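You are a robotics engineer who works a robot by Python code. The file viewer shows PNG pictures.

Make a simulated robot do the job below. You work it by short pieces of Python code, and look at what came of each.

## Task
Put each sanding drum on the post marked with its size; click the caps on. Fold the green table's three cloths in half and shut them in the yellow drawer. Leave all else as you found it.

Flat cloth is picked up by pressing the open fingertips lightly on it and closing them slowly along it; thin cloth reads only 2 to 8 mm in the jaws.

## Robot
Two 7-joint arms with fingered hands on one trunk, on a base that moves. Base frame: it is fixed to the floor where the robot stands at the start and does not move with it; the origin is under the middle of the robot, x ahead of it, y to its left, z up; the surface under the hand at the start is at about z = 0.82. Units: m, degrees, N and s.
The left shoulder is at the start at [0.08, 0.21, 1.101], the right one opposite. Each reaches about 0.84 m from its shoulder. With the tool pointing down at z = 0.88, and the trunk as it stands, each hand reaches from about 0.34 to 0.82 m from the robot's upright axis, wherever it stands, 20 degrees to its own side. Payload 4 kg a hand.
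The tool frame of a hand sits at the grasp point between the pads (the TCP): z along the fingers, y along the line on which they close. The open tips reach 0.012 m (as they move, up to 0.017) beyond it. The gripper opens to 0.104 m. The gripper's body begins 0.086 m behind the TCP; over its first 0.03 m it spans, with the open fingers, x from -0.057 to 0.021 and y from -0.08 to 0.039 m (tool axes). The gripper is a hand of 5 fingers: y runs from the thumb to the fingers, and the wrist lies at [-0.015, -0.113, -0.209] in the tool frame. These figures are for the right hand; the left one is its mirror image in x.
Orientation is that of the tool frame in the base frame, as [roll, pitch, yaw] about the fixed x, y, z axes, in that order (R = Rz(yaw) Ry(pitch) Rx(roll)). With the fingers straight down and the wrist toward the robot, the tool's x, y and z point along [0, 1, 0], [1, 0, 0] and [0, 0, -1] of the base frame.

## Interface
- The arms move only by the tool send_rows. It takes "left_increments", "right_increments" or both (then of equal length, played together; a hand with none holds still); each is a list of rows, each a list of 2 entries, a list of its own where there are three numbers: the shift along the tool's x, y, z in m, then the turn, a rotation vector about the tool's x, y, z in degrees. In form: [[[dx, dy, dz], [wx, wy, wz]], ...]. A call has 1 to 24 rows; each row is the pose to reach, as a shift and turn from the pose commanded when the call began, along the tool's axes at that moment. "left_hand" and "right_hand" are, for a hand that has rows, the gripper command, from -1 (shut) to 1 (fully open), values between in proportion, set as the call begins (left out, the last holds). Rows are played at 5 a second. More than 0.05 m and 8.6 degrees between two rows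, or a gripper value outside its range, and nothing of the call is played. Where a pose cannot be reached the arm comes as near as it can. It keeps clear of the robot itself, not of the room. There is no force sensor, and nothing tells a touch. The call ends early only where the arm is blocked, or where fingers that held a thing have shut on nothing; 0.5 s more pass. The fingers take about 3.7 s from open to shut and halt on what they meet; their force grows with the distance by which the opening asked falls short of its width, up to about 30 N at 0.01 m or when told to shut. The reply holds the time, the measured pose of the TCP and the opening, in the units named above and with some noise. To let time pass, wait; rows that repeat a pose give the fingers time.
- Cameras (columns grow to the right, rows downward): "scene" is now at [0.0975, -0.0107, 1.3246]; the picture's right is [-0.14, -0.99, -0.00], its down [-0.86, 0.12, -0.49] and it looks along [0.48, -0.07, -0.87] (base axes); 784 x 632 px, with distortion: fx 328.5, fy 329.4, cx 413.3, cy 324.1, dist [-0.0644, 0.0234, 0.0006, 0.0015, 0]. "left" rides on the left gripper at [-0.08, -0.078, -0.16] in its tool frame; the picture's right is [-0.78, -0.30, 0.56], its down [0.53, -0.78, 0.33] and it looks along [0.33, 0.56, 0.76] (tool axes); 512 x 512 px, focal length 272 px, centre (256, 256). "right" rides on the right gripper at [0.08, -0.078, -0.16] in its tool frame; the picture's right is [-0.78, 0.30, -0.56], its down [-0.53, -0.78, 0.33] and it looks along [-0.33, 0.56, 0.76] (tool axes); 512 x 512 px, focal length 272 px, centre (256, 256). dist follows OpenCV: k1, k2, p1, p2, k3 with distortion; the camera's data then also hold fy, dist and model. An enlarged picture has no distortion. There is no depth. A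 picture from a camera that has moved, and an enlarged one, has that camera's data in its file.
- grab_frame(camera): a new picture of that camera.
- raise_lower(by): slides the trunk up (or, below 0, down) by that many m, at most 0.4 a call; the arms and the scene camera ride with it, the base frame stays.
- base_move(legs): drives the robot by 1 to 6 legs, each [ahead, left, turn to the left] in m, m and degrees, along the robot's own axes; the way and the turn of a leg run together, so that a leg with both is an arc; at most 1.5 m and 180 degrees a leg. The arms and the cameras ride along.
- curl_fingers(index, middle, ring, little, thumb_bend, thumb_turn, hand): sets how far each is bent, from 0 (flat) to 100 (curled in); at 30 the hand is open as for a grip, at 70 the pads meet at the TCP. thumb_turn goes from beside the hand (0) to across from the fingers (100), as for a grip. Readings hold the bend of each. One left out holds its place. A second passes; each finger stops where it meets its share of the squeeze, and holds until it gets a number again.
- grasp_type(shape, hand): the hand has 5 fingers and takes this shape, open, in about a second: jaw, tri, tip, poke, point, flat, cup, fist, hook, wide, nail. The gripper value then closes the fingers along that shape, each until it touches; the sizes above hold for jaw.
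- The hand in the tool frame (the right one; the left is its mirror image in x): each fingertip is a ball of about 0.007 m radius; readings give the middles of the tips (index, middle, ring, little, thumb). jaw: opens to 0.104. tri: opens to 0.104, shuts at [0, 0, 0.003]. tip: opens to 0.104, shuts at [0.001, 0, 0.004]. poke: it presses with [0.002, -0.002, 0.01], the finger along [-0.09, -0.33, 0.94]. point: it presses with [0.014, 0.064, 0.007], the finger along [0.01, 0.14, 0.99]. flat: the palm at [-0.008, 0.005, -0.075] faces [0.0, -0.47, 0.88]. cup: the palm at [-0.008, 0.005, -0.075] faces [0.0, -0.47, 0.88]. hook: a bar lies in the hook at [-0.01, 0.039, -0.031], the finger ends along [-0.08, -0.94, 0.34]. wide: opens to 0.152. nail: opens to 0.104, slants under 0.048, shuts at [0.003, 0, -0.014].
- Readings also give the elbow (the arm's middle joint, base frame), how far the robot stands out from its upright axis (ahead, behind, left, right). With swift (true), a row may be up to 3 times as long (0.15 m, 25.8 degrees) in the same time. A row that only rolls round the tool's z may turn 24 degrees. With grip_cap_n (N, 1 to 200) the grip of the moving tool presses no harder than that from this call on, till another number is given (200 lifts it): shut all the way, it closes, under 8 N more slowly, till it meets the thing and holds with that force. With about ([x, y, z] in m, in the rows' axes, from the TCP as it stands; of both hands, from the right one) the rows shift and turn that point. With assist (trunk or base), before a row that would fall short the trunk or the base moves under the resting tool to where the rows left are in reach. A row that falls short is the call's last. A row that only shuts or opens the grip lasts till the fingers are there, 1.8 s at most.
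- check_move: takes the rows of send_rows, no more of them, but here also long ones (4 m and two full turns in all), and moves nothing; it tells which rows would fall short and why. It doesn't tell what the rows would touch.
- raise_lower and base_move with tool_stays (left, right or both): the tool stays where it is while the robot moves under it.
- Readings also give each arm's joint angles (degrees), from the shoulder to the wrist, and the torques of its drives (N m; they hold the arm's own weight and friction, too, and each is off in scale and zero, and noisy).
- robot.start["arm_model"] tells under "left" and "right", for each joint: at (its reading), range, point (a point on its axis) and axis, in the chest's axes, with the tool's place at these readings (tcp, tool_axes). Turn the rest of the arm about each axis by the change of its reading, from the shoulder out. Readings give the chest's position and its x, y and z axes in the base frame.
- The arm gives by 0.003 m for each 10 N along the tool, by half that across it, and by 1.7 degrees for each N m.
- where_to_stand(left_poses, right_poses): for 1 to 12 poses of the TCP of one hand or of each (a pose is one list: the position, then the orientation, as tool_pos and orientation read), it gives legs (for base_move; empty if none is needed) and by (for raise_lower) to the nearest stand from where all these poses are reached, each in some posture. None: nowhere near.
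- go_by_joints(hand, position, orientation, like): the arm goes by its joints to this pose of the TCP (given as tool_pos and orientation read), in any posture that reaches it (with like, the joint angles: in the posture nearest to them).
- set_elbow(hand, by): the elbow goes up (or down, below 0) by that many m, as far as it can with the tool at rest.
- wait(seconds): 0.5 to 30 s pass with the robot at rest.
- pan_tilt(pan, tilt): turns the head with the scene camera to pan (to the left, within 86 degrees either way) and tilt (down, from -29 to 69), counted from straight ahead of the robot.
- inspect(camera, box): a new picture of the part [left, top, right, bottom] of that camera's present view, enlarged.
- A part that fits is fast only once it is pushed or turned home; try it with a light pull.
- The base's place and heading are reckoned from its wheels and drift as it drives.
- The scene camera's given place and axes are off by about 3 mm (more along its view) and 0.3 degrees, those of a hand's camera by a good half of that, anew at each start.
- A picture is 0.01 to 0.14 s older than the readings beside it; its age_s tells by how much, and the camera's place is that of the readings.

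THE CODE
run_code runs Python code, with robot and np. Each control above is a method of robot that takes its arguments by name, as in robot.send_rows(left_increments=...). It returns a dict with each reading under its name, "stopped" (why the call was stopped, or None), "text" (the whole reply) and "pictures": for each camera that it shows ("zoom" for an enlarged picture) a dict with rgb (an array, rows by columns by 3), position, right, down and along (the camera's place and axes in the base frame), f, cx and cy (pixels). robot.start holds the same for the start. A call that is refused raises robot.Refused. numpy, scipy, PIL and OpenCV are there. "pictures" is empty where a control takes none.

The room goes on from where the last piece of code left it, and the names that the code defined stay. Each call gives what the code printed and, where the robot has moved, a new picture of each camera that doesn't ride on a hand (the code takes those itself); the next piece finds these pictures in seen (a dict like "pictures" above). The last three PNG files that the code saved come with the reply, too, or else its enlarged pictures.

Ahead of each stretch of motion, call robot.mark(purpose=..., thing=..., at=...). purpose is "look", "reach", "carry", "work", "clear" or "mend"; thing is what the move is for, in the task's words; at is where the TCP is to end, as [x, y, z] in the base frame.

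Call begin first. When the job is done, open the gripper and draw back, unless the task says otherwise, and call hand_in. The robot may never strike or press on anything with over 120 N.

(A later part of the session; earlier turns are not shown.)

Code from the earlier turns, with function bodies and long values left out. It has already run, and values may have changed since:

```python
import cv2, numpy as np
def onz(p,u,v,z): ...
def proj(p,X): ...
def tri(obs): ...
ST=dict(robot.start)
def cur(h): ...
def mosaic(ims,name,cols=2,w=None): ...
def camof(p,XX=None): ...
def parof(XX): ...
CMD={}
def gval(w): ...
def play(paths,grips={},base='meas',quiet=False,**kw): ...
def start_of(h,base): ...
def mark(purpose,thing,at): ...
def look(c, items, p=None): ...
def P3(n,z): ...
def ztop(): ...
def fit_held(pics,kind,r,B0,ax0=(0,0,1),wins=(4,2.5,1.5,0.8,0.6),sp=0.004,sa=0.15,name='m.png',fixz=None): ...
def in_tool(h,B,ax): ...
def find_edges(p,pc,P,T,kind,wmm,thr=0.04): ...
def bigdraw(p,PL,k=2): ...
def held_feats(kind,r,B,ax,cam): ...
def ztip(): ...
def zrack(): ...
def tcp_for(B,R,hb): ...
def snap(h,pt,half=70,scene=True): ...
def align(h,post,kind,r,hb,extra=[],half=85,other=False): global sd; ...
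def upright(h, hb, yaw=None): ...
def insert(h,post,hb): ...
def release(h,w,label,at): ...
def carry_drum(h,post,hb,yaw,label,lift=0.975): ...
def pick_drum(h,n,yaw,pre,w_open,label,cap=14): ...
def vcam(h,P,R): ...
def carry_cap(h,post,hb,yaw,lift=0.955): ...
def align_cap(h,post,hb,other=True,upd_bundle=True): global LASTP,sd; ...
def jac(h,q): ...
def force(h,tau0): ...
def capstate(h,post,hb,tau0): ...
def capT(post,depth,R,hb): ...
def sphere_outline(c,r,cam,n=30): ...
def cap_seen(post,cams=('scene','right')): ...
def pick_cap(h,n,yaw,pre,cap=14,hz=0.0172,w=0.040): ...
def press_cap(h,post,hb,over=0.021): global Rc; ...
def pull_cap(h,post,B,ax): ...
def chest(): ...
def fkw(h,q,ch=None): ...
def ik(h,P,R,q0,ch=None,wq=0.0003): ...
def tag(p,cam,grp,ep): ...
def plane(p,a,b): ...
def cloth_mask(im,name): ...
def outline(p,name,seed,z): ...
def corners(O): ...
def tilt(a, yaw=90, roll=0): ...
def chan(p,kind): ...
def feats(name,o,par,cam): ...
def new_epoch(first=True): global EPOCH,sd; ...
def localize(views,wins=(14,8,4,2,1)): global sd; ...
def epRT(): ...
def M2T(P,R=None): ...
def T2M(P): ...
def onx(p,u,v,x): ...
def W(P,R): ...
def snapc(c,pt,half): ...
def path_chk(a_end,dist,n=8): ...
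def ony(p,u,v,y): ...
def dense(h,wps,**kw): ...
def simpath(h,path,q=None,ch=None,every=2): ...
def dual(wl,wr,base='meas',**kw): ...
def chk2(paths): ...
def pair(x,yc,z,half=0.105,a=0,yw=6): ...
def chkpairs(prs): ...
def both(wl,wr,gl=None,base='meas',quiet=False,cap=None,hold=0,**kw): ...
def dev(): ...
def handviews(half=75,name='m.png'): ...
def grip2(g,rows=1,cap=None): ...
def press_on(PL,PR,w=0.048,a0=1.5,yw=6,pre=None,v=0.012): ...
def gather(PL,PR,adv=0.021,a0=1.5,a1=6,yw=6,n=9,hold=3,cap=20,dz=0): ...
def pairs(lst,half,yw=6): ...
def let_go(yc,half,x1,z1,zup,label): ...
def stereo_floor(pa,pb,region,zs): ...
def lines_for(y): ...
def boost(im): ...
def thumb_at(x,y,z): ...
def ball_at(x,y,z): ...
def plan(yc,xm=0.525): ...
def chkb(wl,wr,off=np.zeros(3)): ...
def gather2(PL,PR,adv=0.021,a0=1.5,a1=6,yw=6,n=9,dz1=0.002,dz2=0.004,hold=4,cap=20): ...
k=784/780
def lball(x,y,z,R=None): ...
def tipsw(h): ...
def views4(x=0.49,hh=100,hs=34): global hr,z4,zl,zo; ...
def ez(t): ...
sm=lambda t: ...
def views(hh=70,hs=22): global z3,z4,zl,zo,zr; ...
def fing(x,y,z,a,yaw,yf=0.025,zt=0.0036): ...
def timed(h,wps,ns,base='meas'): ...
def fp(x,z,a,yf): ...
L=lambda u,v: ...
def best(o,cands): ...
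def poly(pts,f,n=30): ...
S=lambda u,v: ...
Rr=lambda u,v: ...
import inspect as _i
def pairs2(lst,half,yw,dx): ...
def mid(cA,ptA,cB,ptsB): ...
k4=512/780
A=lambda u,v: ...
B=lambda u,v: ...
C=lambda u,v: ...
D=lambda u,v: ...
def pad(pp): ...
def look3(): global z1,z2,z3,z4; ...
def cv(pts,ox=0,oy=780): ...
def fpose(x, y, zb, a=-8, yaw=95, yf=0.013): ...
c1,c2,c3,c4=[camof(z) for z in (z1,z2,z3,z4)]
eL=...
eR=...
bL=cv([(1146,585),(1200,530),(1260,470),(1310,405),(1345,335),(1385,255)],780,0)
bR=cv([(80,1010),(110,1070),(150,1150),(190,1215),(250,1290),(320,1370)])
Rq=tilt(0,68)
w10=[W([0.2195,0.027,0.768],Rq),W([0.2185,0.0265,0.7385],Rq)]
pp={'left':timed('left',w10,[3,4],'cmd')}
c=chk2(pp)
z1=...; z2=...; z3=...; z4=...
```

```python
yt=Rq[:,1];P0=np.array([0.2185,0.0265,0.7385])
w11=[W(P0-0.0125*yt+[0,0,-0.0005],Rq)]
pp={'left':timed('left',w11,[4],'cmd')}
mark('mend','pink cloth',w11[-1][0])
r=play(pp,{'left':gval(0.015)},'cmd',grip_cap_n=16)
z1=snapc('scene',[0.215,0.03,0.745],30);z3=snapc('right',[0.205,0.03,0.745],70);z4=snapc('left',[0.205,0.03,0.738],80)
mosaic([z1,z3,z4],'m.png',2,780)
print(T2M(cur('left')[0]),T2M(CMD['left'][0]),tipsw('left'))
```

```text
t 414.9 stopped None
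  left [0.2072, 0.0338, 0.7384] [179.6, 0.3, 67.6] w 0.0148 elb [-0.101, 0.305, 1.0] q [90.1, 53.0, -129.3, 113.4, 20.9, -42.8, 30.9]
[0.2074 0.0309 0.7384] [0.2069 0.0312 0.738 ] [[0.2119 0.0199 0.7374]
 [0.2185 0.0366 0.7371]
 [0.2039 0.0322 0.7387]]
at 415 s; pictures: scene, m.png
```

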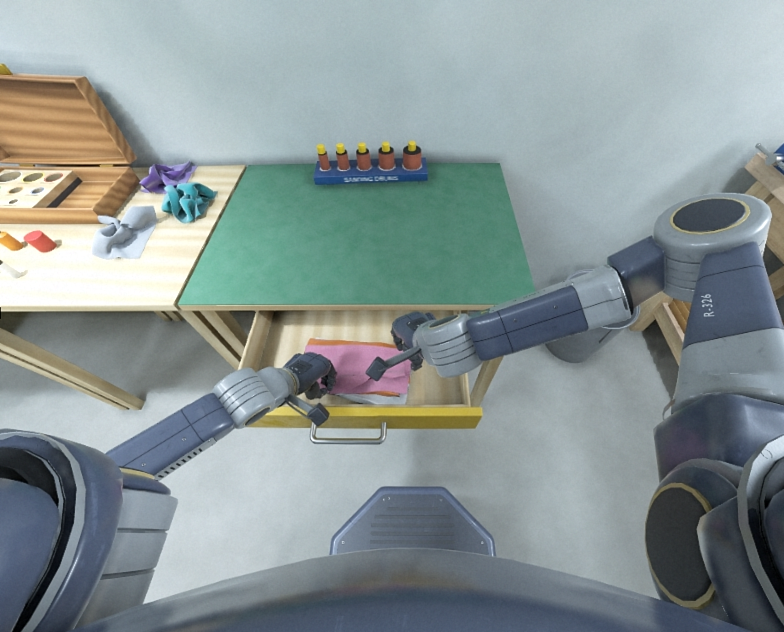

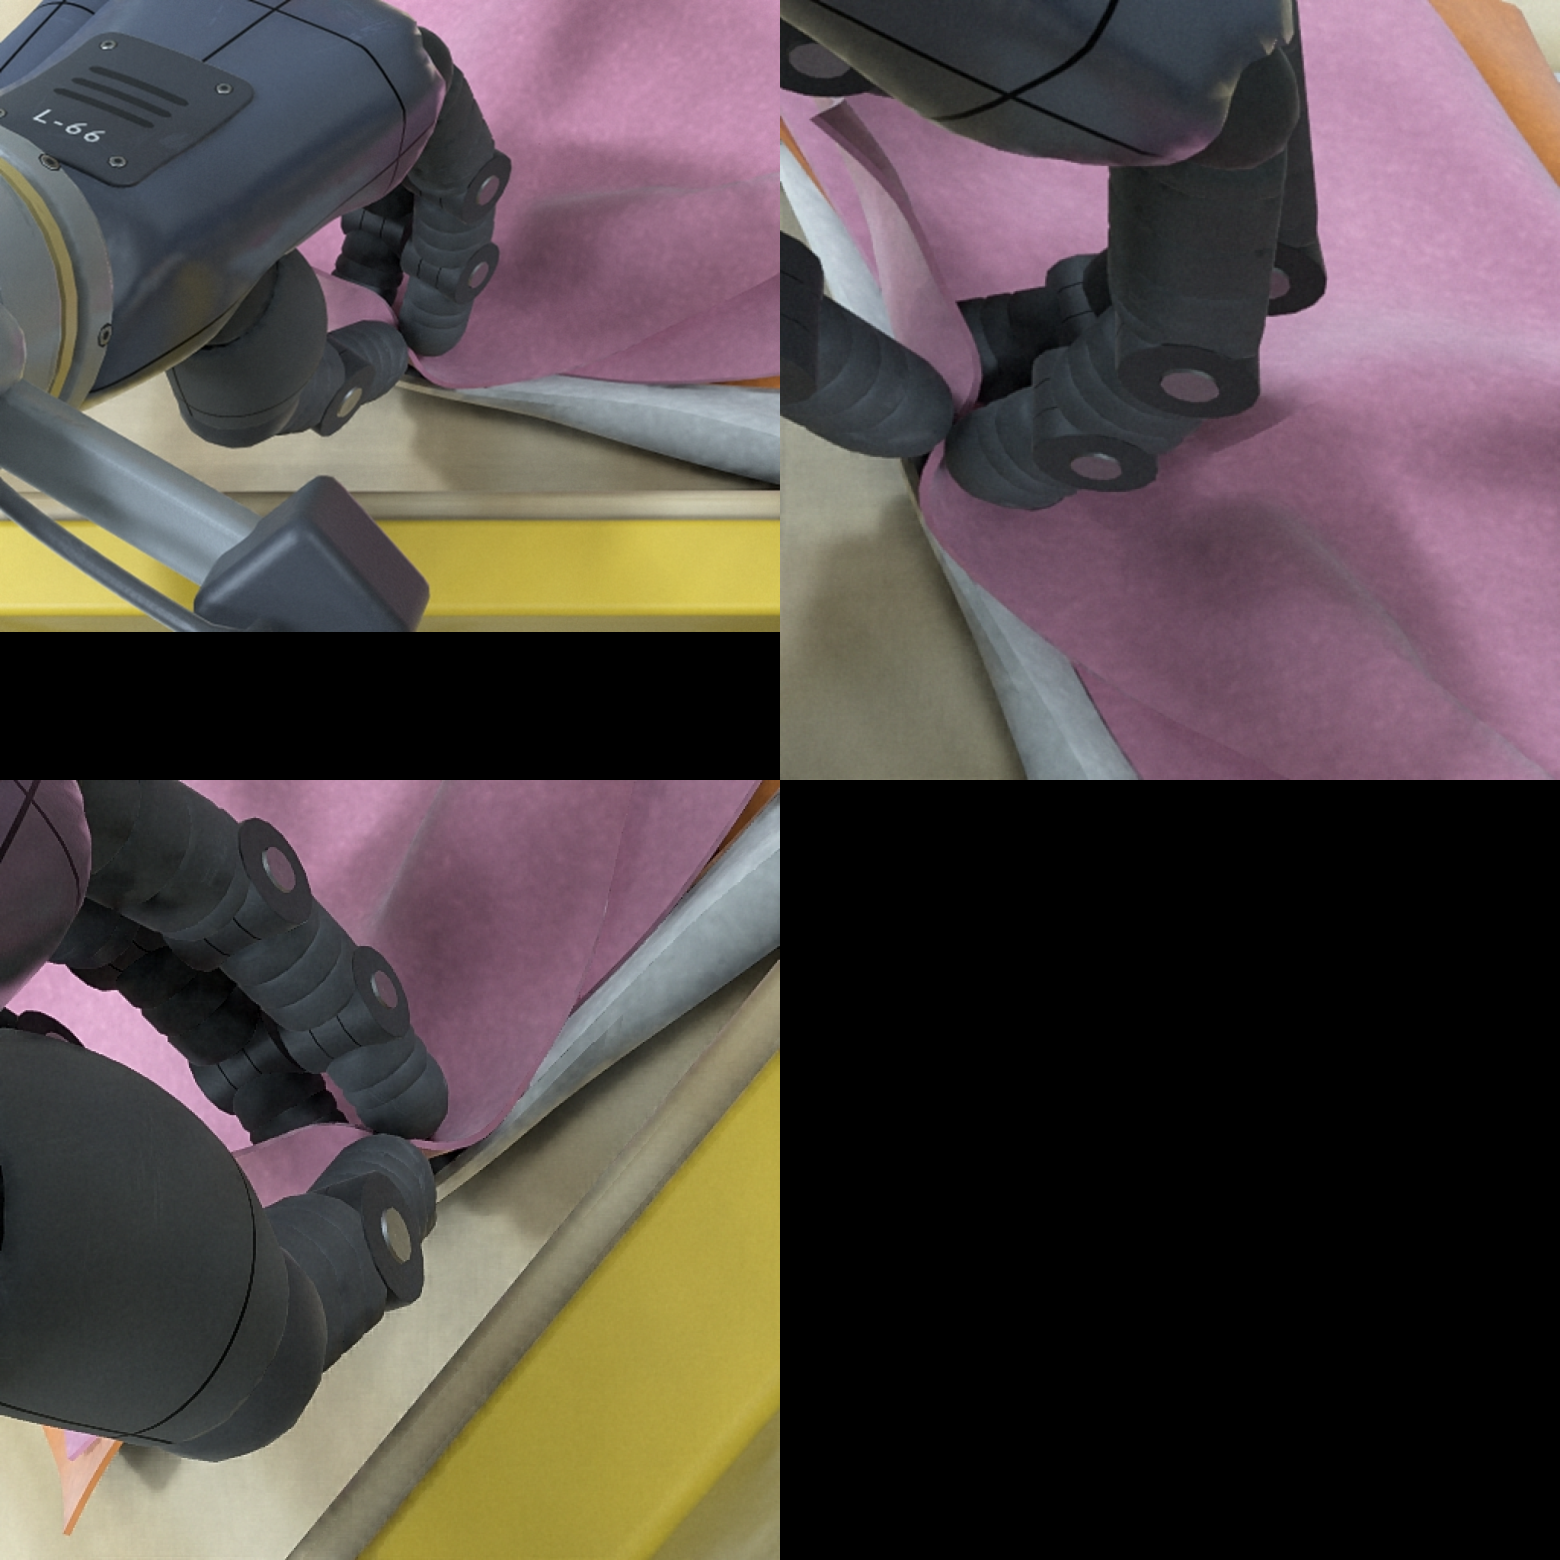

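```python
z1=snapc('scene',[0.208,0.03,0.74],12);z3=snapc('right',[0.208,0.03,0.742],30);z4=snapc('left',[0.208,0.03,0.738],36);z2=snapc('scene',[0.25,-0.03,0.745],55)
mosaic([z1,z2,z3,z4],'m.png',2,780)
r=robot.grab_frame(camera='left');print({a:r[a] for a in r if a.startswith('left_') and a in('left_grip_width','left_fingertips','left_bend','left_shape')})
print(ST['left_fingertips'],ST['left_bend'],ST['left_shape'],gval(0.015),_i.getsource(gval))
```

```text
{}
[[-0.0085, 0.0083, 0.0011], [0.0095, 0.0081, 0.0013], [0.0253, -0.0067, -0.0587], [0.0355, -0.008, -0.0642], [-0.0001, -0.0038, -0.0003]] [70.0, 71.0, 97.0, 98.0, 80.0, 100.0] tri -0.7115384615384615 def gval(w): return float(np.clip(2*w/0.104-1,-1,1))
at 415 s; pictures: m.png
```

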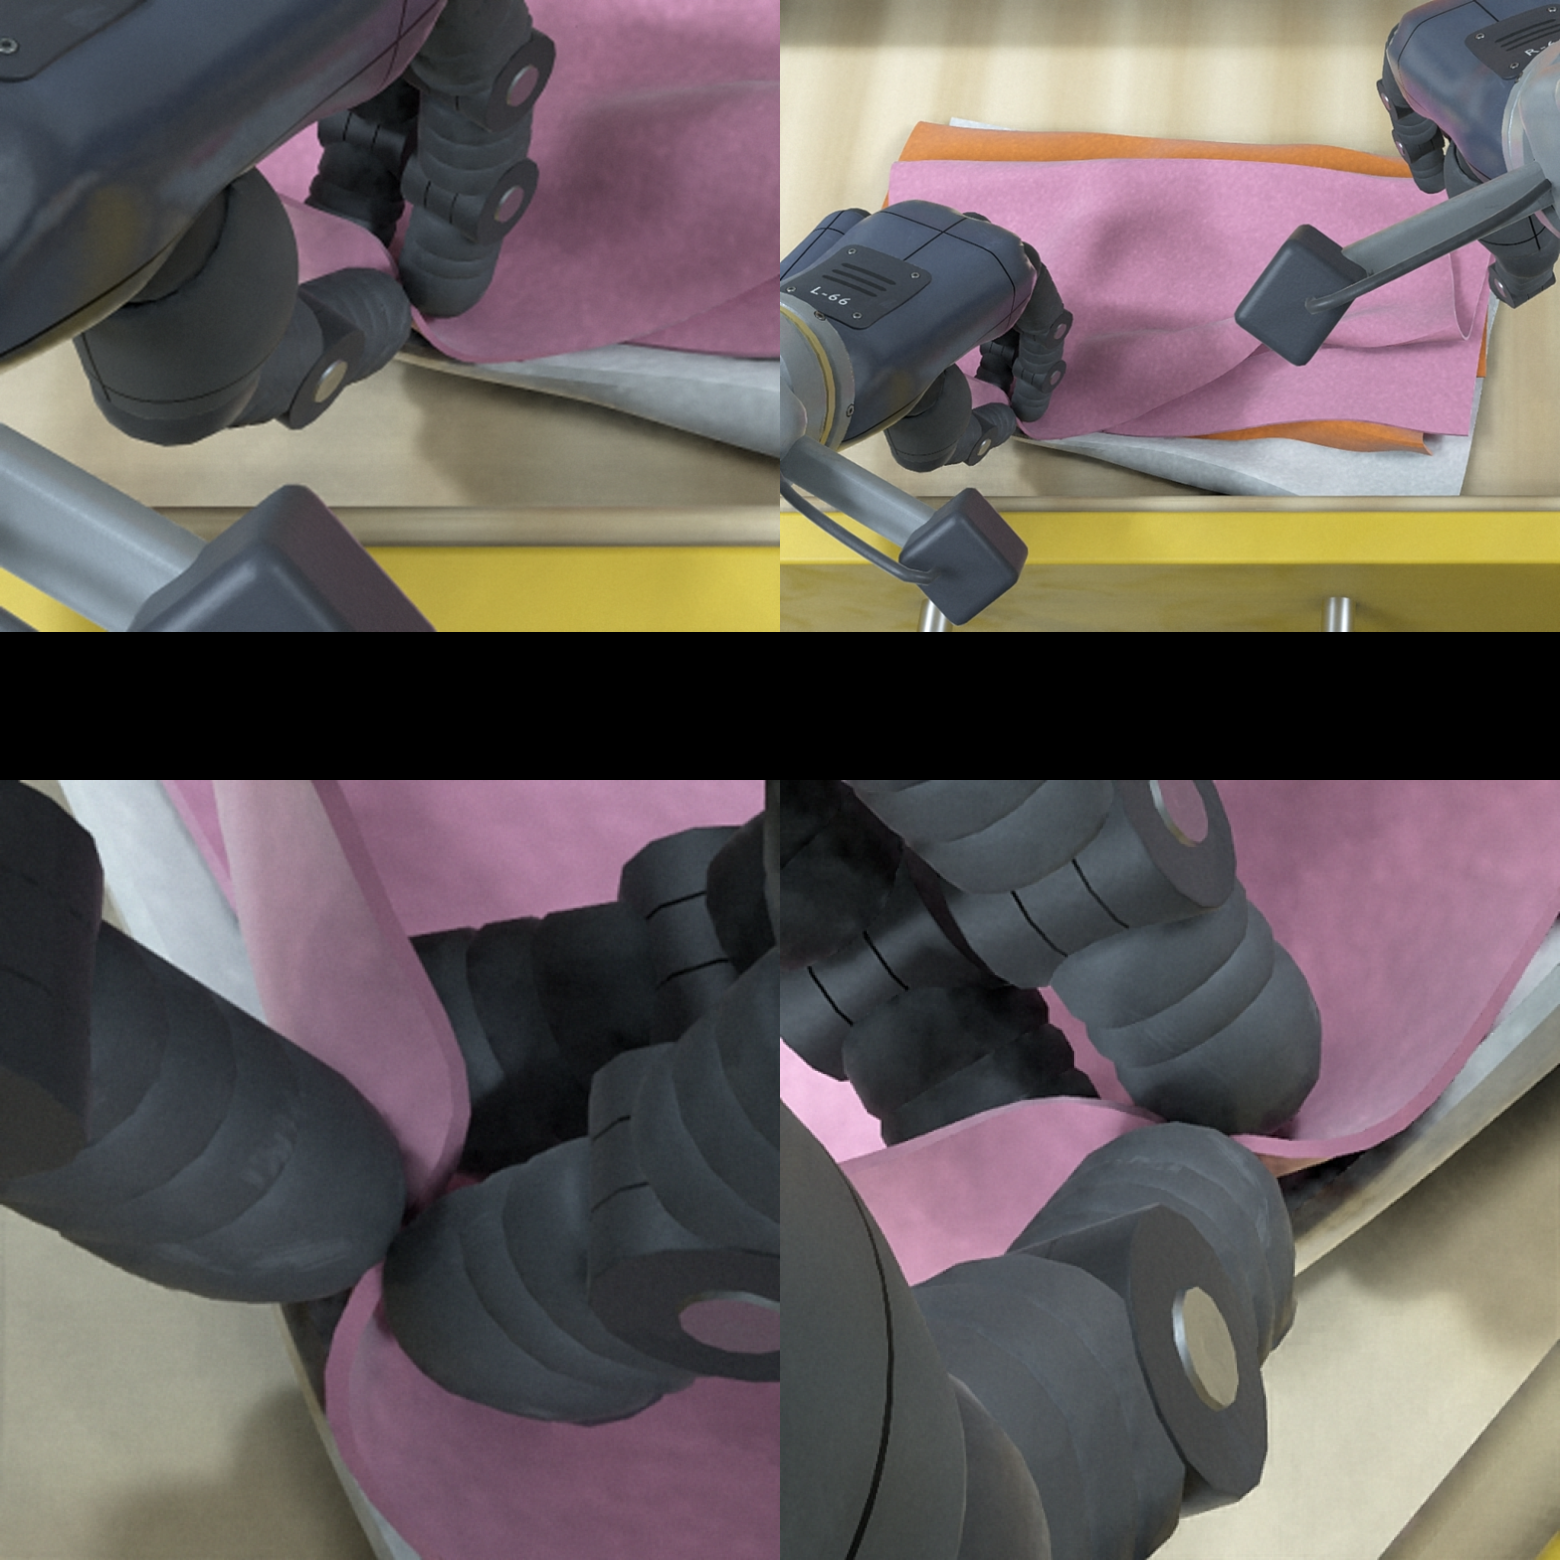

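```python
mark('mend','pink cloth',M2T([0.245,0.038,0.805]))
r=play({'left':[CMD['left']]*3},{'left':-1},'cmd',grip_cap_n=16)
print(ST['left_fingertips'])
w12=[W([0.212,0.032,0.758],Rq),W([0.245,0.038,0.805],tilt(4,70))]
pp={'left':timed('left',w12,[3,5],'cmd')}
r=play(pp,{},'cmd')
z1=snapc('scene',[0.25,-0.03,0.76],55);z2=snapc('left',None,None);z3=snapc('right',[0.25,-0.07,0.75],130);z4=snapc('left',[0.25,-0.10,0.745],70)
mosaic([z1,z2,z3,z4],'m.png',2,780)
```

```text
t 416.2 stopped None
  left [0.2073, 0.0338, 0.7384] [179.7, 0.3, 67.6] w 0.0039 elb [-0.1001, 0.305, 1.0] q [90.0, 53.0, -129.3, 113.4, 20.9, -42.9, 30.9]
[[-0.0079, 0.006, 0.003], [0.01, 0.006, 0.0024], [0.0236, -0.0051, -0.0654], [0.0372, -0.006, -0.0703], [0.0004, -0.0043, 0.0005]]
t 418.3 stopped None
  left [0.2446, 0.0412, 0.8053] [176.0, 0.0, 69.7] w 0.0023 elb [-0.081, 0.315, 1.016] q [85.2, 57.3, -116.6, 118.4, 29.0, -48.7, 31.1]
at 419 s; pictures: scene, m.png
```

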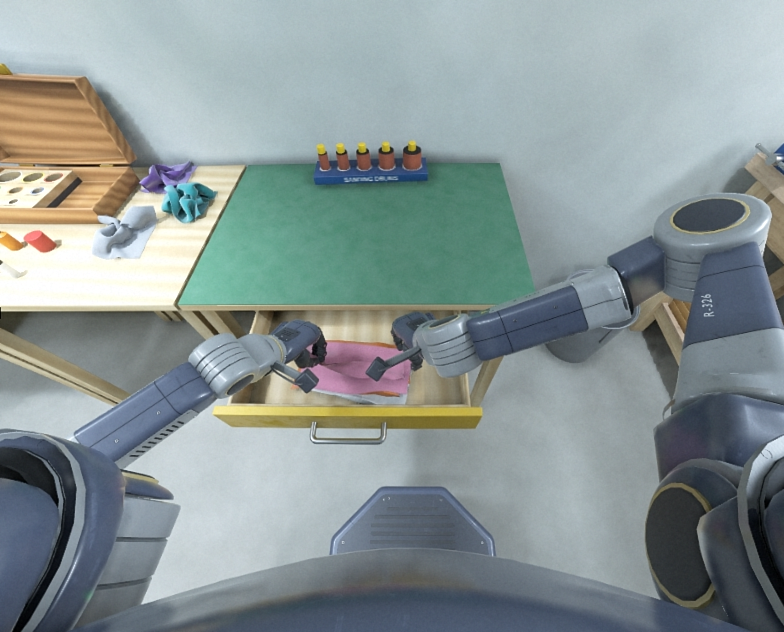

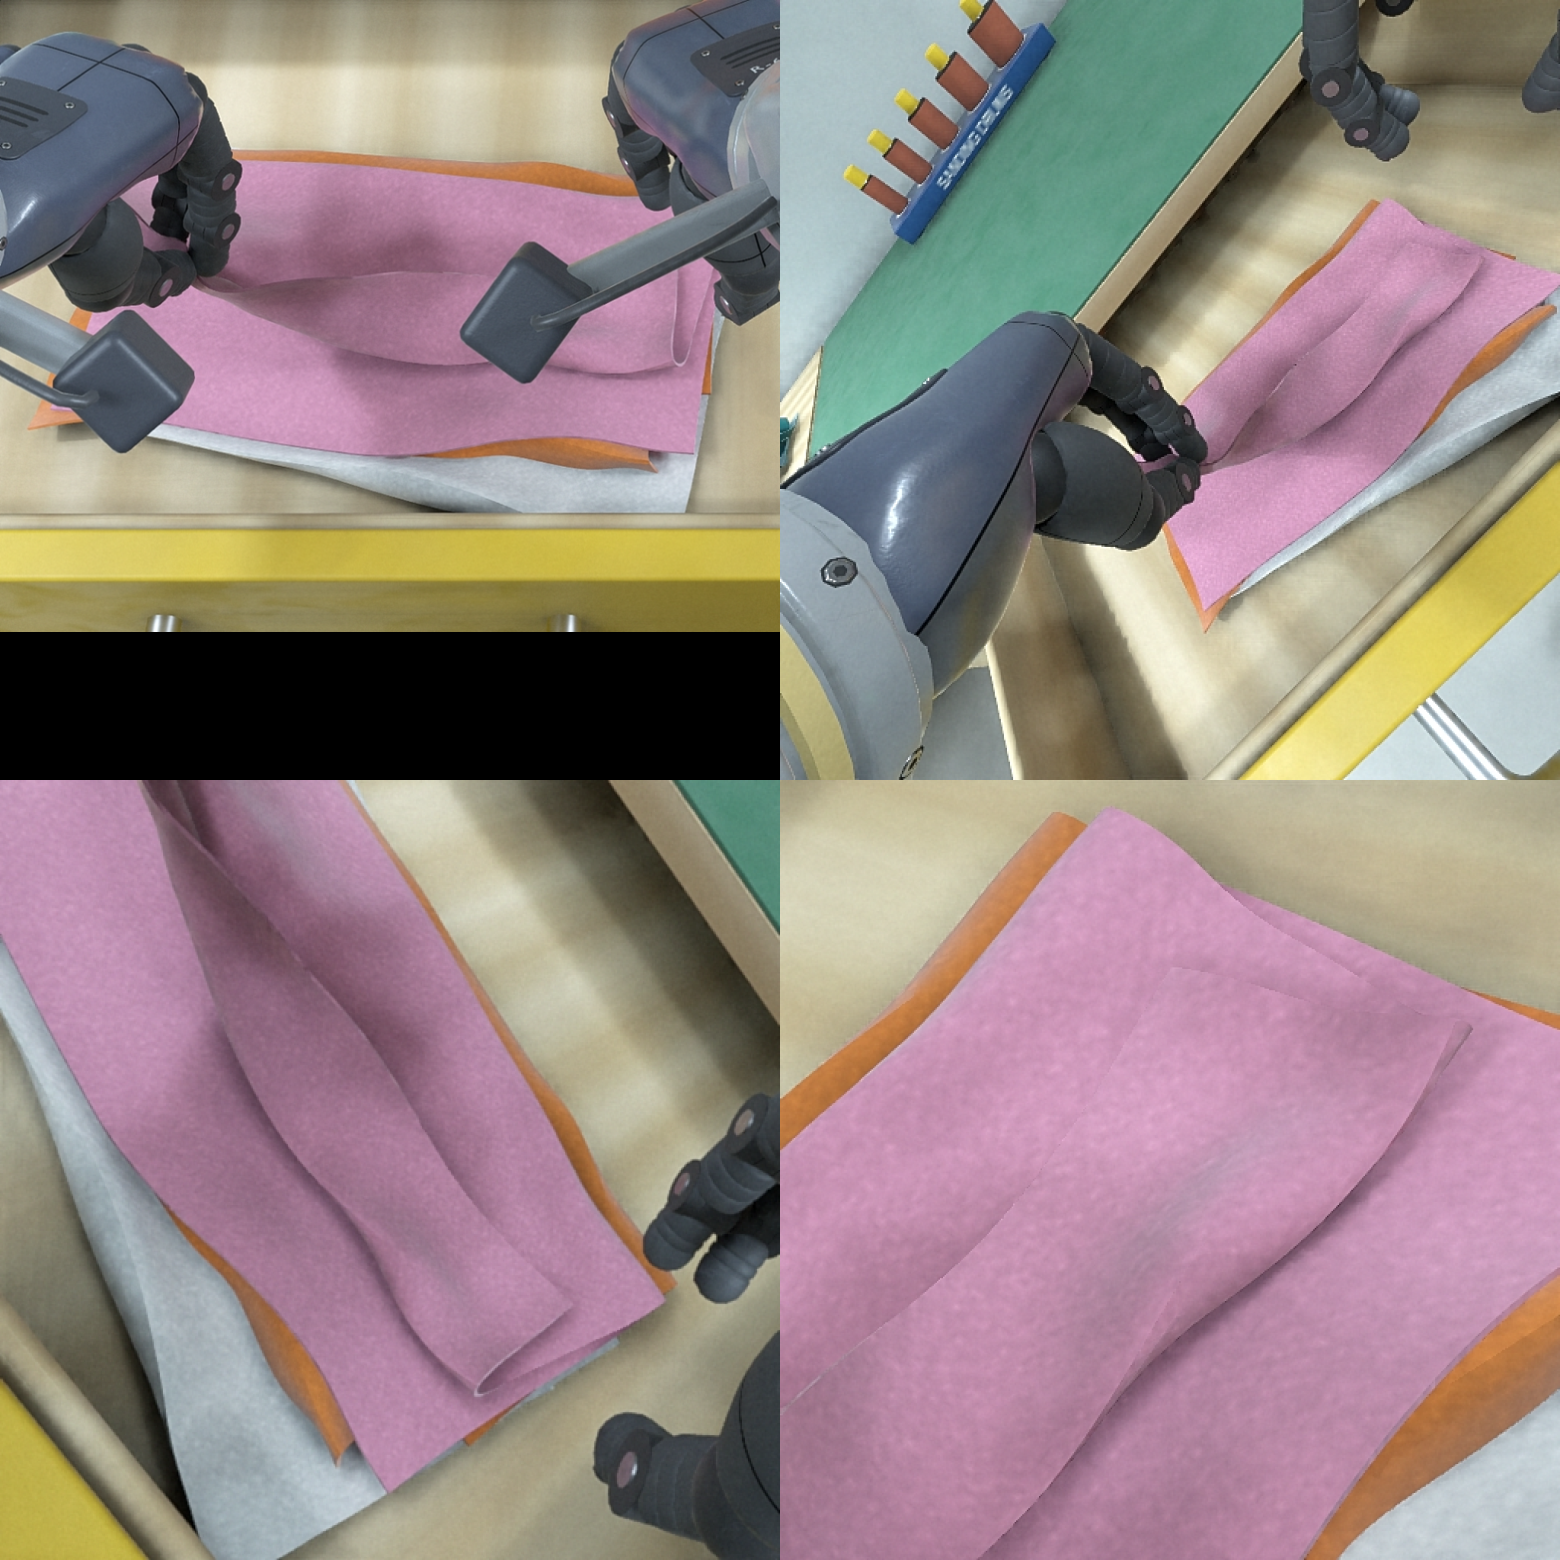

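```python
c1,c2,c3,c4=[camof(z) for z in (z1,z2,z3,z4)]
eR=cv([(160,800),(200,845),(250,905),(320,975),(380,1060),(430,1145),(490,1225),(540,1280),(572,1305)])
eL=cv([(1210,465),(1240,440),(1270,402),(1300,355),(1350,310),(1385,265),(1400,237)],780,0)
eL4=cv([(780,1410),(870,1335),(950,1262),(1030,1185),(1095,1090),(1170,968)],780,780)
for p in [(250,287),(300,280),(350,275),(400,273),(450,273),(490,275)]:
    a=mid(c1,(p[0]*k,p[1]*k),c2,eL);b=mid(c1,(p[0]*k,p[1]*k),c3,eR);print(p,a[0].round(4),b[0].round(4))
for p in eL4: print('LR',mid(c4,p,c3,eR)[0].round(4))
print('R corner',tri([C(572,1305),D(1170,968)]),'R crease',tri([A(680,367),C(478,1395),D(1472,1027)]),'R fold',tri([C(665,1300),D(1108,808)]))
```

```text
(250, 287) [0.2485 0.0214 0.7754] [0.2419 0.0176 0.7885]
(300, 280) [0.2707 0.0128 0.7376] [0.2582 0.0065 0.7619]
(350, 275) [ 0.277  -0.005   0.7293] [ 0.2526 -0.0159  0.7774]
(400, 273) [ 0.2645 -0.0303  0.7557] [ 0.2567 -0.0332  0.7709]
(450, 273) [ 0.2613 -0.0507  0.762 ] [ 0.2974 -0.0389  0.6914]
(490, 275) [ 0.2641 -0.0651  0.7548] [ 0.3308 -0.0463  0.6239]
LR [ 0.2621 -0.0365  0.7606]
LR [ 0.2662 -0.0556  0.7492]
LR [ 0.2684 -0.0736  0.742 ]
LR [ 0.2846 -0.1015  0.7125]
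LR [ 0.3017 -0.1325  0.6895]
LR [ 0.2753 -0.1315  0.7395]
R corner (array([ 0.2806, -0.1361,  0.7317]), [0.00019895694668534705, 0.00019895694668533982]) R crease (array([ 0.2345, -0.1387,  0.736 ]), [0.0003002664128631607, 0.0009021760345019363, 0.0006282764942058425]) R fold (array([ 0.3062, -0.1549,  0.7399]), [0.0006388920435079213, 0.0006388920435079332])
at 419 s; pictures: none, as the robot has not moved
```

```python
wl=[W([0.256,0.042,0.828],tilt(4,56))]
Rr=tilt(0,108)
wr=[W([0.268,-0.092,0.795],Rr)]
pp={'left':timed('left',wl,[5],'cmd'),'right':timed('right',wr,[5],'cmd')}
c=chk2(pp);print(c)
if c==['every row is in reach']:
    mark('mend','pink cloth',wr[-1][0])
    r=play(pp,{},'cmd')
    z1=snapc('scene',[0.25,-0.03,0.76],55);z2=snapc('left',None,None);z3=snapc('right',[0.26,-0.08,0.75],110);z4=snapc('left',[0.26,-0.09,0.75],60)
    mosaic([z1,z2,z3,z4],'m.png',2,780)
```

```text
['every row is in reach']
t 420.0 stopped None
  left [0.2556, 0.0453, 0.8279] [175.9, 0.1, 55.7] w 0.0023 elb [-0.044, 0.344, 1.092] q [78.5, 73.2, -114.3, 114.9, 53.3, -36.1, 15.6]
  right [0.2663, -0.0887, 0.7957] [179.8, 0.1, 107.7] w 0.0369 elb [0.205, -0.41, 1.127] q [5.2, 80.0, -116.5, 95.6, 34.6, -63.3, 96.5]
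at 420 s; pictures: scene, m.png
```

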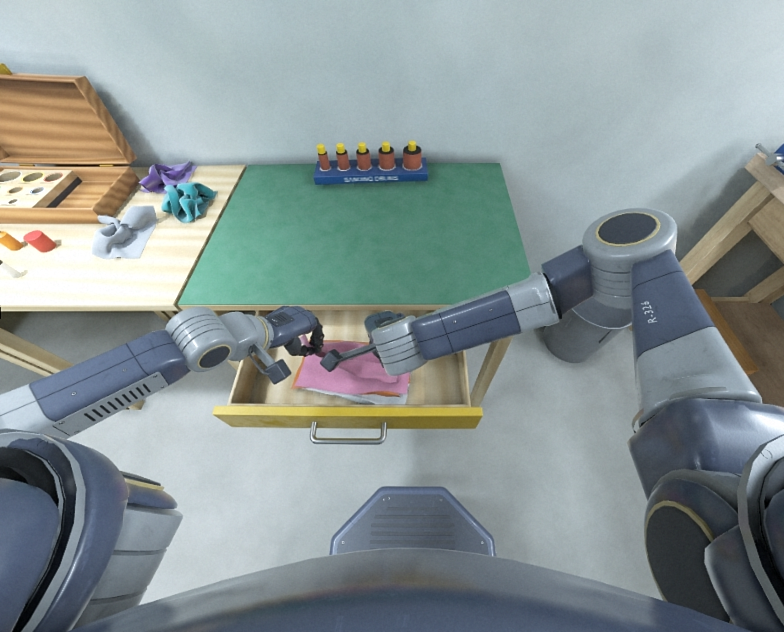

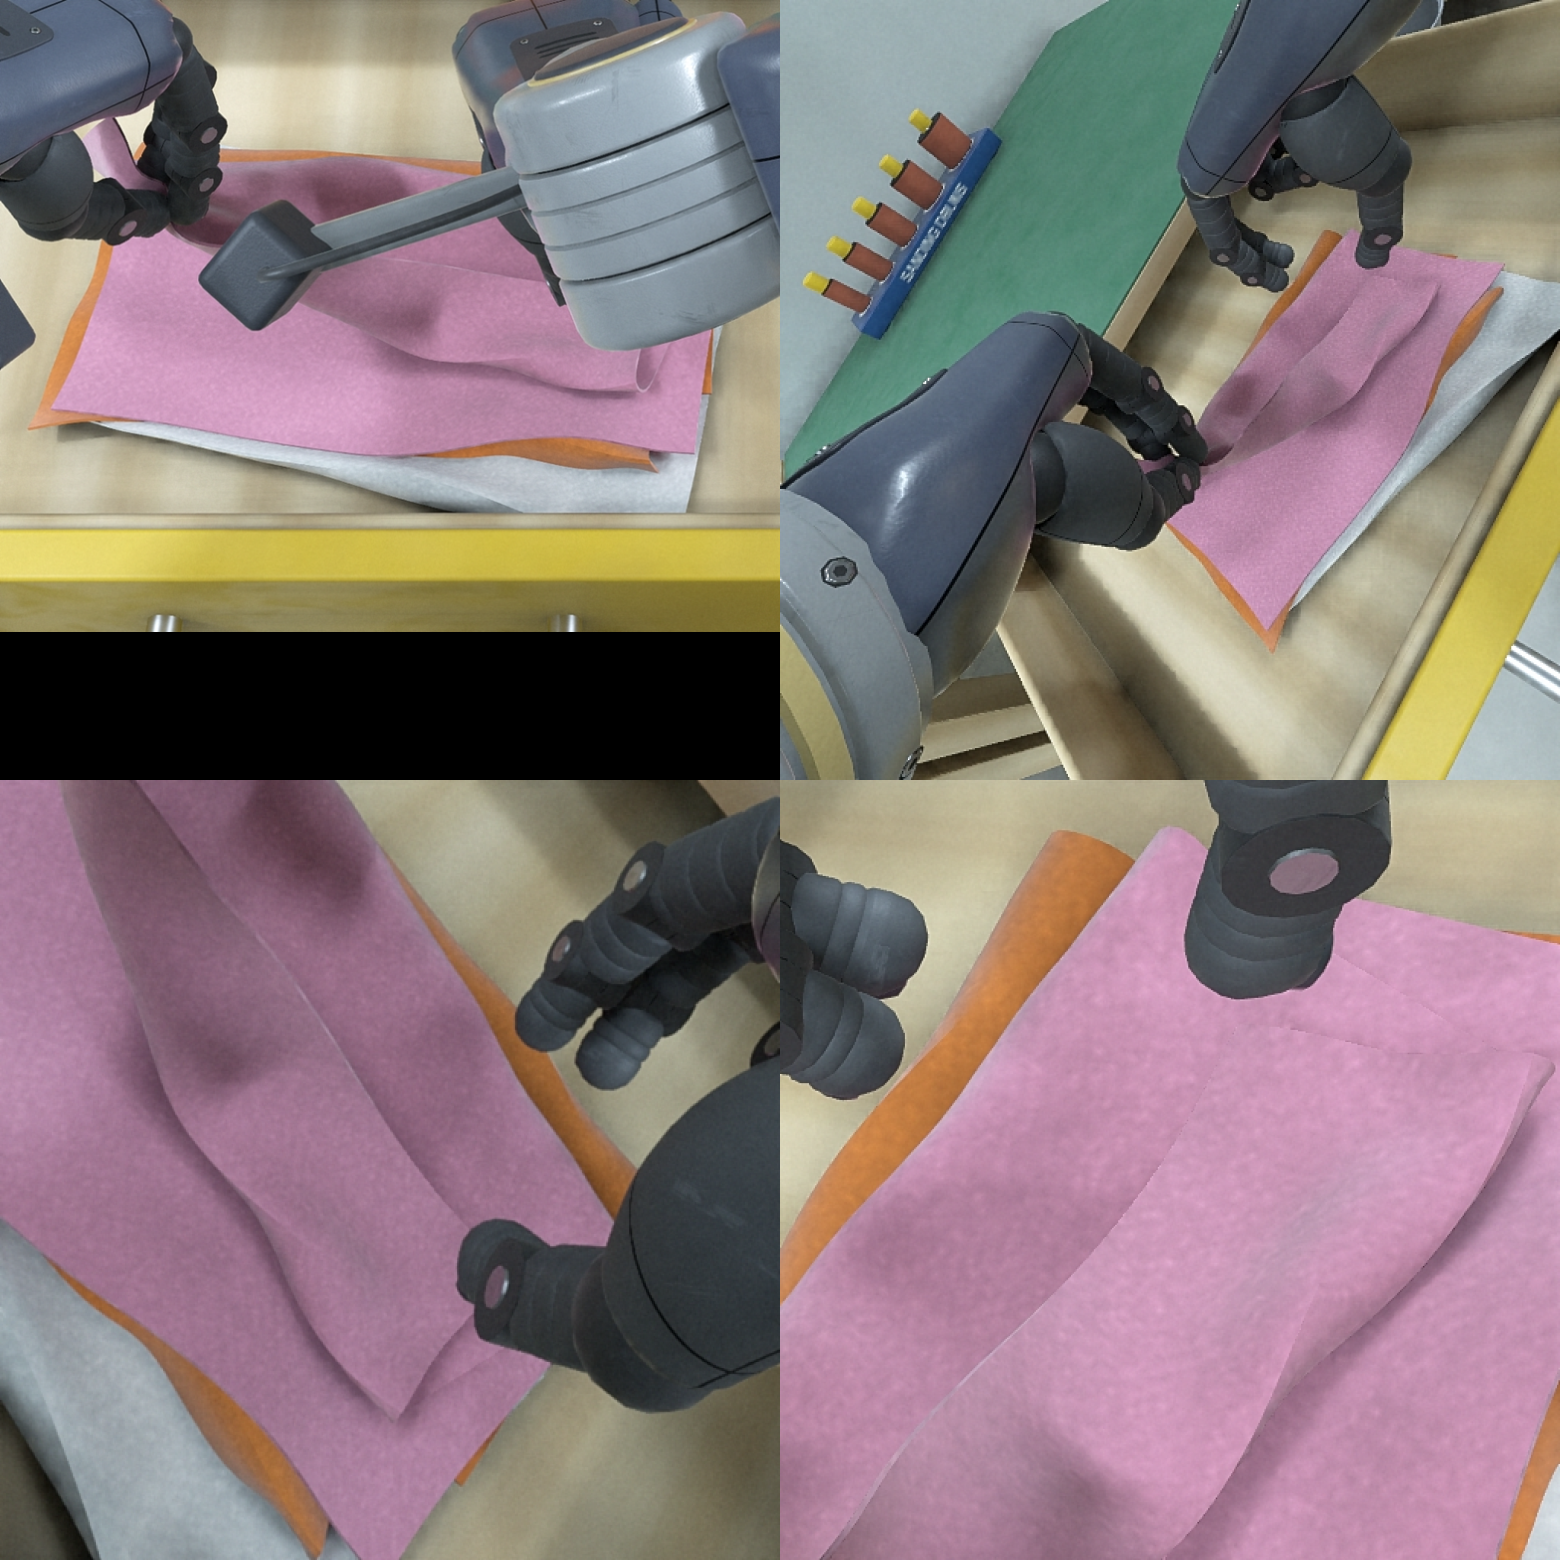

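```python
c1,c2,c3,c4=[camof(z) for z in (z1,z2,z3,z4)]
eR=cv([(130,782),(210,880),(270,950),(320,1020),(365,1095),(410,1160),(465,1225)])
eL4=cv([(822,1558),(880,1472),(950,1392),(1020,1325),(1090,1255),(1150,1178),(1200,1100),(1240,1025)],780,780)
for p in eL4: print('LR',mid(c4,p,c3,eR)[0].round(4))
for p in [(380,259),(420,262),(470,270),(520,277)]:
    a=mid(c1,(p[0]*k,p[1]*k),c4,eL4);b=mid(c1,(p[0]*k,p[1]*k),c3,eR);print(p,a[0].round(4),b[0].round(4))
print('R crease',tri([A(642,392),C(400,1418),D(1553,1068)]),'corner',onz(*D(1240,1025),0.734),'fold',onz(*D(1168,828),0.74),onz(*C(515,1080),0.74),onz(*C(400,880),0.745))
```

```text
LR [ 0.2585 -0.0099  0.781 ]
LR [ 0.2615 -0.0251  0.7739]
LR [ 0.2661 -0.0431  0.76  ]
LR [ 0.2684 -0.0602  0.7479]
LR [ 0.274  -0.0817  0.7291]
LR [ 0.2805 -0.1052  0.7119]
LR [ 0.2657 -0.1053  0.7406]
LR [ 0.2436 -0.0914  0.786 ]
(380, 259) [ 0.2601 -0.0259  0.7757] [ 0.2357 -0.0357  0.8226]
(420, 262) [ 0.2659 -0.0386  0.762 ] [ 0.2799 -0.0336  0.7351]
(470, 270) [ 0.2693 -0.056   0.7488] [ 0.2779 -0.0534  0.7319]
(520, 277) [ 0.275  -0.0737  0.7317] [-0.2077 -0.1918  1.6817]
R crease (array([ 0.2257, -0.1242,  0.7318]), [0.00024210685329487951, 0.0015912876848141878, 0.0014410544096175658]) corner [ 0.2682 -0.1228  0.734 ] fold [ 0.2937 -0.1531  0.74  ] [ 0.3059 -0.0911  0.74  ] [ 0.3175 -0.031   0.745 ]
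at 420 s; pictures: none, as the robot has not moved
```

```python
def fp2(x,y,zb,a=-12,yaw=104,yf=0.027): return fing(x,y,zb+0.007,a,yaw,yf,0.004)
w13=[fp2(0.288,-0.058,0.755),fp2(0.285,-0.056,0.7345),fp2(0.258,-0.060,0.735),fp2(0.252,-0.088,0.738)]
pp={'right':timed('right',w13,[4,3,4,4],'cmd')}
c=chk2(pp);print(c)
if c==['every row is in reach']:
    mark('mend','pink cloth',w13[-1][0])
    r=play(pp,{},'cmd')
    z1=snapc('scene',[0.25,-0.03,0.76],55);z2=snapc('left',None,None);z3=snapc('right',[0.25,-0.09,0.75],90);z4=snapc('left',[0.25,-0.09,0.75],50)
    mosaic([z1,z2,z3,z4],'m.png',2,780)
    print(tipsw('right'))
```

```text
['every row is in reach']
t 423.4 stopped None
  right [0.2259, -0.0908, 0.7549] [-168.3, -0.3, 103.5] w 0.0369 elb [0.204, -0.393, 1.109] q [2.1, 76.7, -116.7, 90.9, 46.3, -63.1, 94.4]
[[ 0.2482 -0.0798  0.7456]
 [ 0.2521 -0.0968  0.7458]
 [ 0.2016 -0.1002  0.757 ]]
at 424 s; pictures: scene, m.png
```

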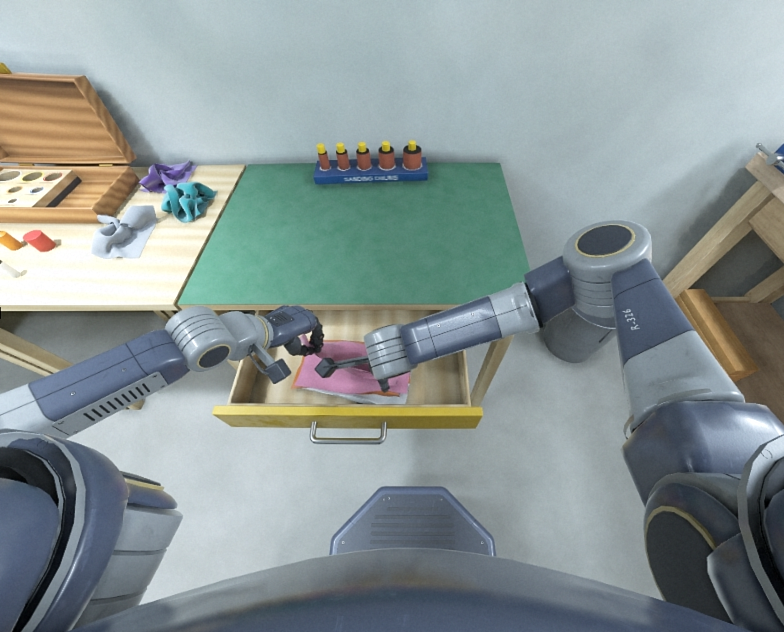

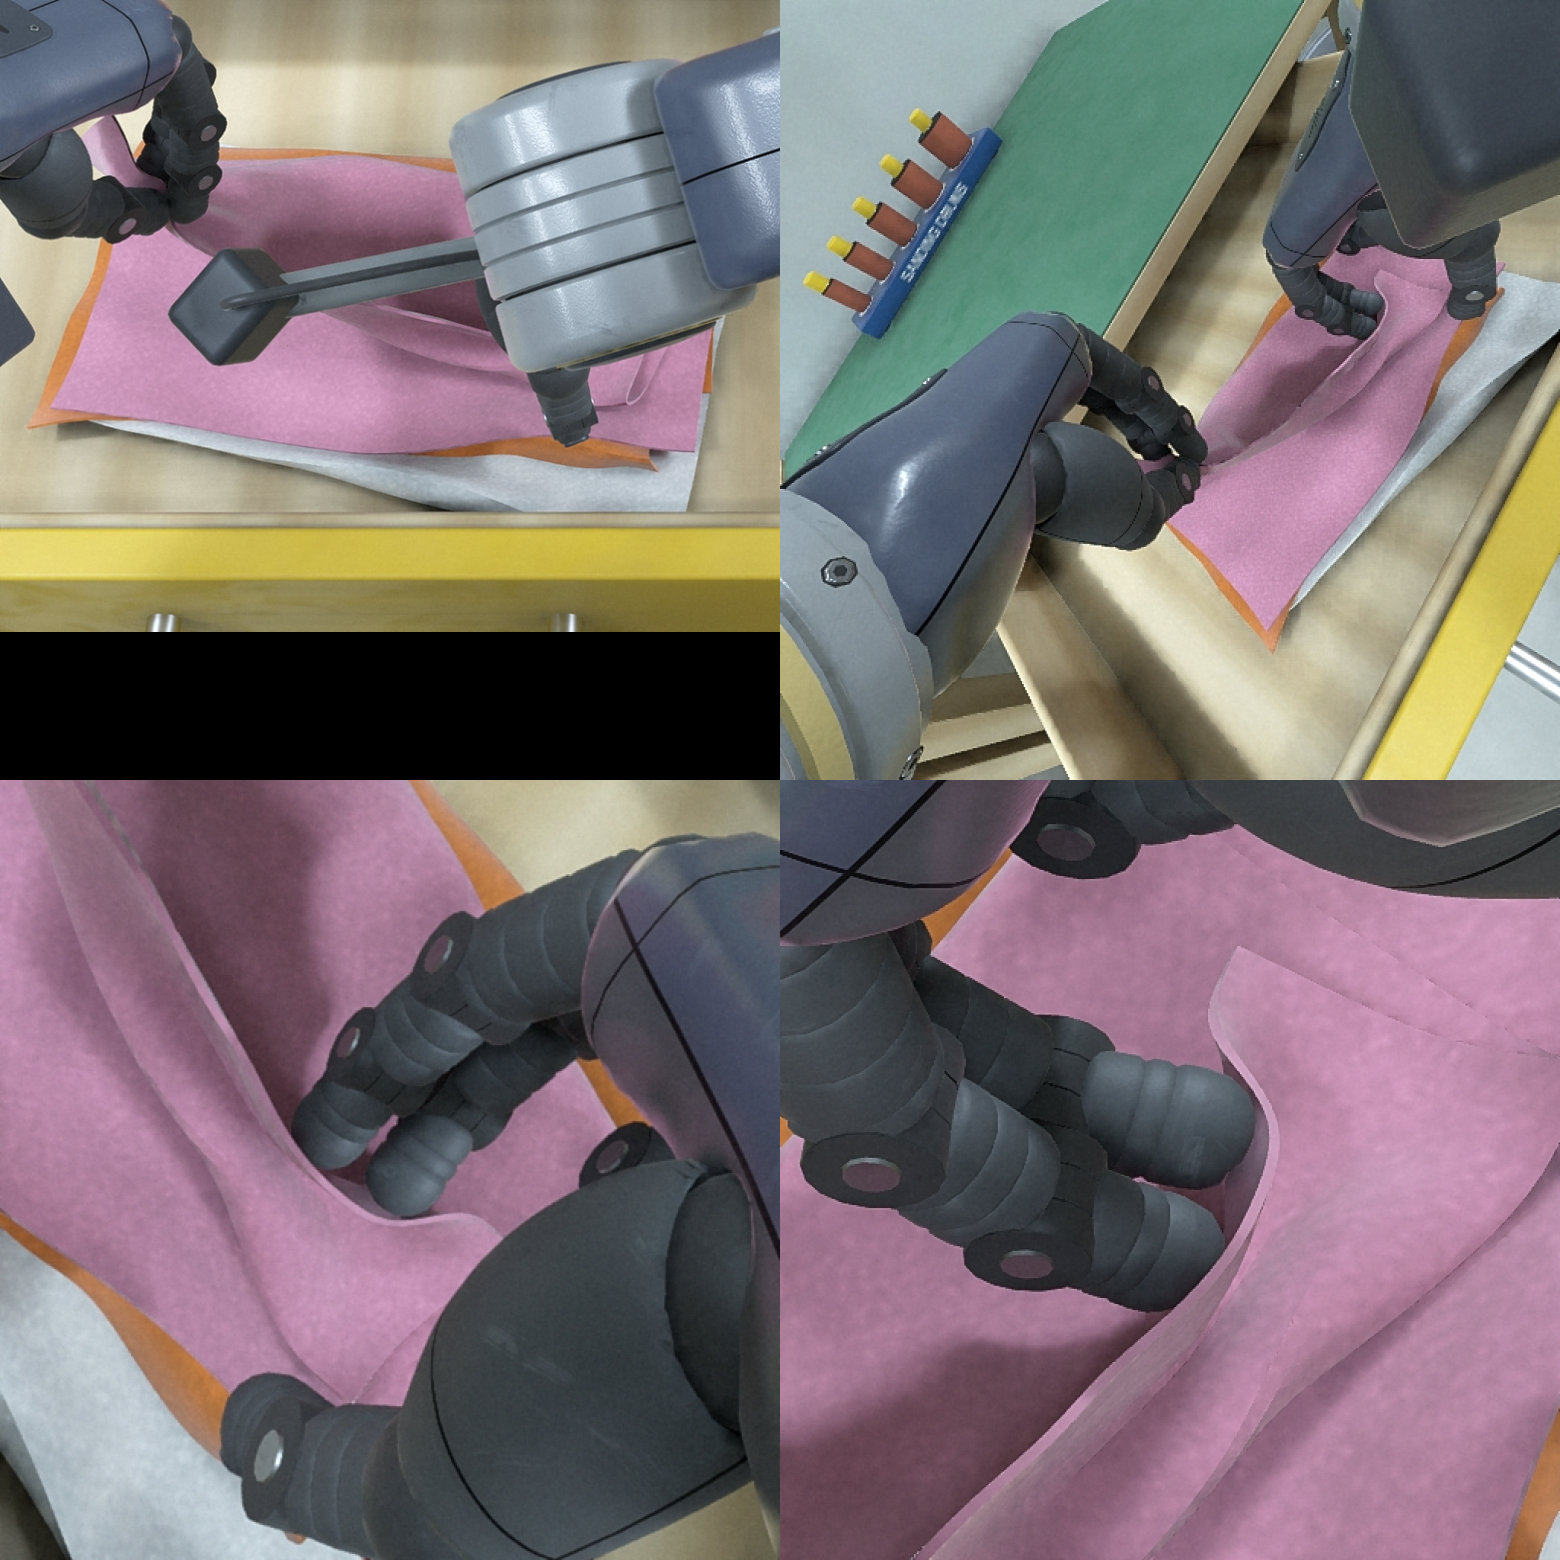

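```python
c1,c2,c3,c4=[camof(z) for z in (z1,z2,z3,z4)]
eR=cv([(170,930),(215,1020),(255,1100),(295,1160),(340,1197),(390,1220),(440,1220),(475,1216),(500,1235)])
eL4=cv([(1020,1465),(1100,1388),(1190,1302),(1245,1225),(1273,1150),(1262,1095),(1215,1035),(1212,1000)],780,780)
for p in eL4: print('LR',mid(c4,p,c3,eR)[0].round(4))
```

```text
LR [0.0225 0.1073 1.2292]
LR [ 0.2341 -0.0524  0.7707]
LR [ 0.2353 -0.0693  0.7587]
LR [ 0.2461 -0.0925  0.7318]
LR [ 0.2224 -0.0729  0.7898]
LR [ 0.1982 -0.0451  0.8503]
LR [ 0.1868 -0.0298  0.8835]
LR [ 0.243  -0.0972  0.7736]
at 424 s; pictures: none, as the robot has not moved
```

```python
for x in (0.238,0.242,0.246):
    print(x,[onx(*D(*p),x).round(4) for p in [(1190,1302),(1245,1225),(1273,1150)]],[onx(*C(*p),x).round(4) for p in [(295,1160),(340,1197),(390,1220)]])
print(proj(c4,tipsw('right')[:2])/k4+780,proj(c3,tipsw('right')[:2])/k4+[0,780])
print([mid(c1,(p[0]*k,p[1]*k),c4,cv([(920,1555),(1020,1465),(1100,1388),(1190,1302),(1245,1225)],780,780))[0].round(4) for p in [(400,309),(450,321),(490,331)]])
```

```text
0.238 [array([ 0.238 , -0.072 ,  0.7526]), array([ 0.238 , -0.0839,  0.7496]), array([ 0.238 , -0.0921,  0.7528])] [array([ 0.238 , -0.0762,  0.7498]), array([ 0.238 , -0.0855,  0.7529]), array([ 0.238 , -0.0918,  0.7615])]
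0.242 [array([ 0.242 , -0.0759,  0.7433]), array([ 0.242 , -0.0884,  0.7403]), array([ 0.242 , -0.0968,  0.7436])] [array([ 0.242 , -0.079 ,  0.7399]), array([ 0.242 , -0.0889,  0.7431]), array([ 0.242 , -0.0954,  0.7522])]
0.246 [array([ 0.246 , -0.0799,  0.7341]), array([ 0.246 , -0.0928,  0.7309]), array([ 0.246 , -0.1016,  0.7344])] [array([ 0.246 , -0.0818,  0.73  ]), array([ 0.246 , -0.0922,  0.7333]), array([ 0.246 , -0.0991,  0.7429])]
[[1150.1906 1253.2147]
 [1184.9397 1124.3428]] [[ 332.884  1134.6776]
 [ 409.2317 1185.3812]]
[array([ 0.2435, -0.0338,  0.7661]), array([ 0.2446, -0.0509,  0.7534]), array([ 0.2439, -0.0655,  0.7461])]
at 424 s; pictures: none, as the robot has not moved
```

```python
w14=[fp2(0.252,-0.088,0.734),fp2(0.236,-0.090,0.734)]
pp={'right':timed('right',w14,[2,4],'cmd')}
mark('mend','pink cloth',w14[-1][0])
r=play(pp,{},'cmd')
z1=snapc('scene',[0.235,-0.08,0.75],30);z2=snapc('left',None,None);z3=snapc('right',[0.235,-0.09,0.75],90);z4=snapc('left',[0.235,-0.09,0.75],50)
mosaic([z1,z2,z3,z4],'m.png',2,780)
print(tipsw('right'))
```

```text
t 425.3 stopped None
  right [0.2101, -0.0924, 0.7505] [-168.3, -0.2, 103.6] w 0.0369 elb [0.202, -0.393, 1.102] q [2.1, 75.3, -117.3, 93.0, 44.0, -64.7, 96.9]
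[[ 0.2324 -0.0814  0.7411]
 [ 0.2363 -0.0985  0.7414]
 [ 0.1858 -0.1019  0.7526]]
at 425 s; pictures: scene, m.png
```

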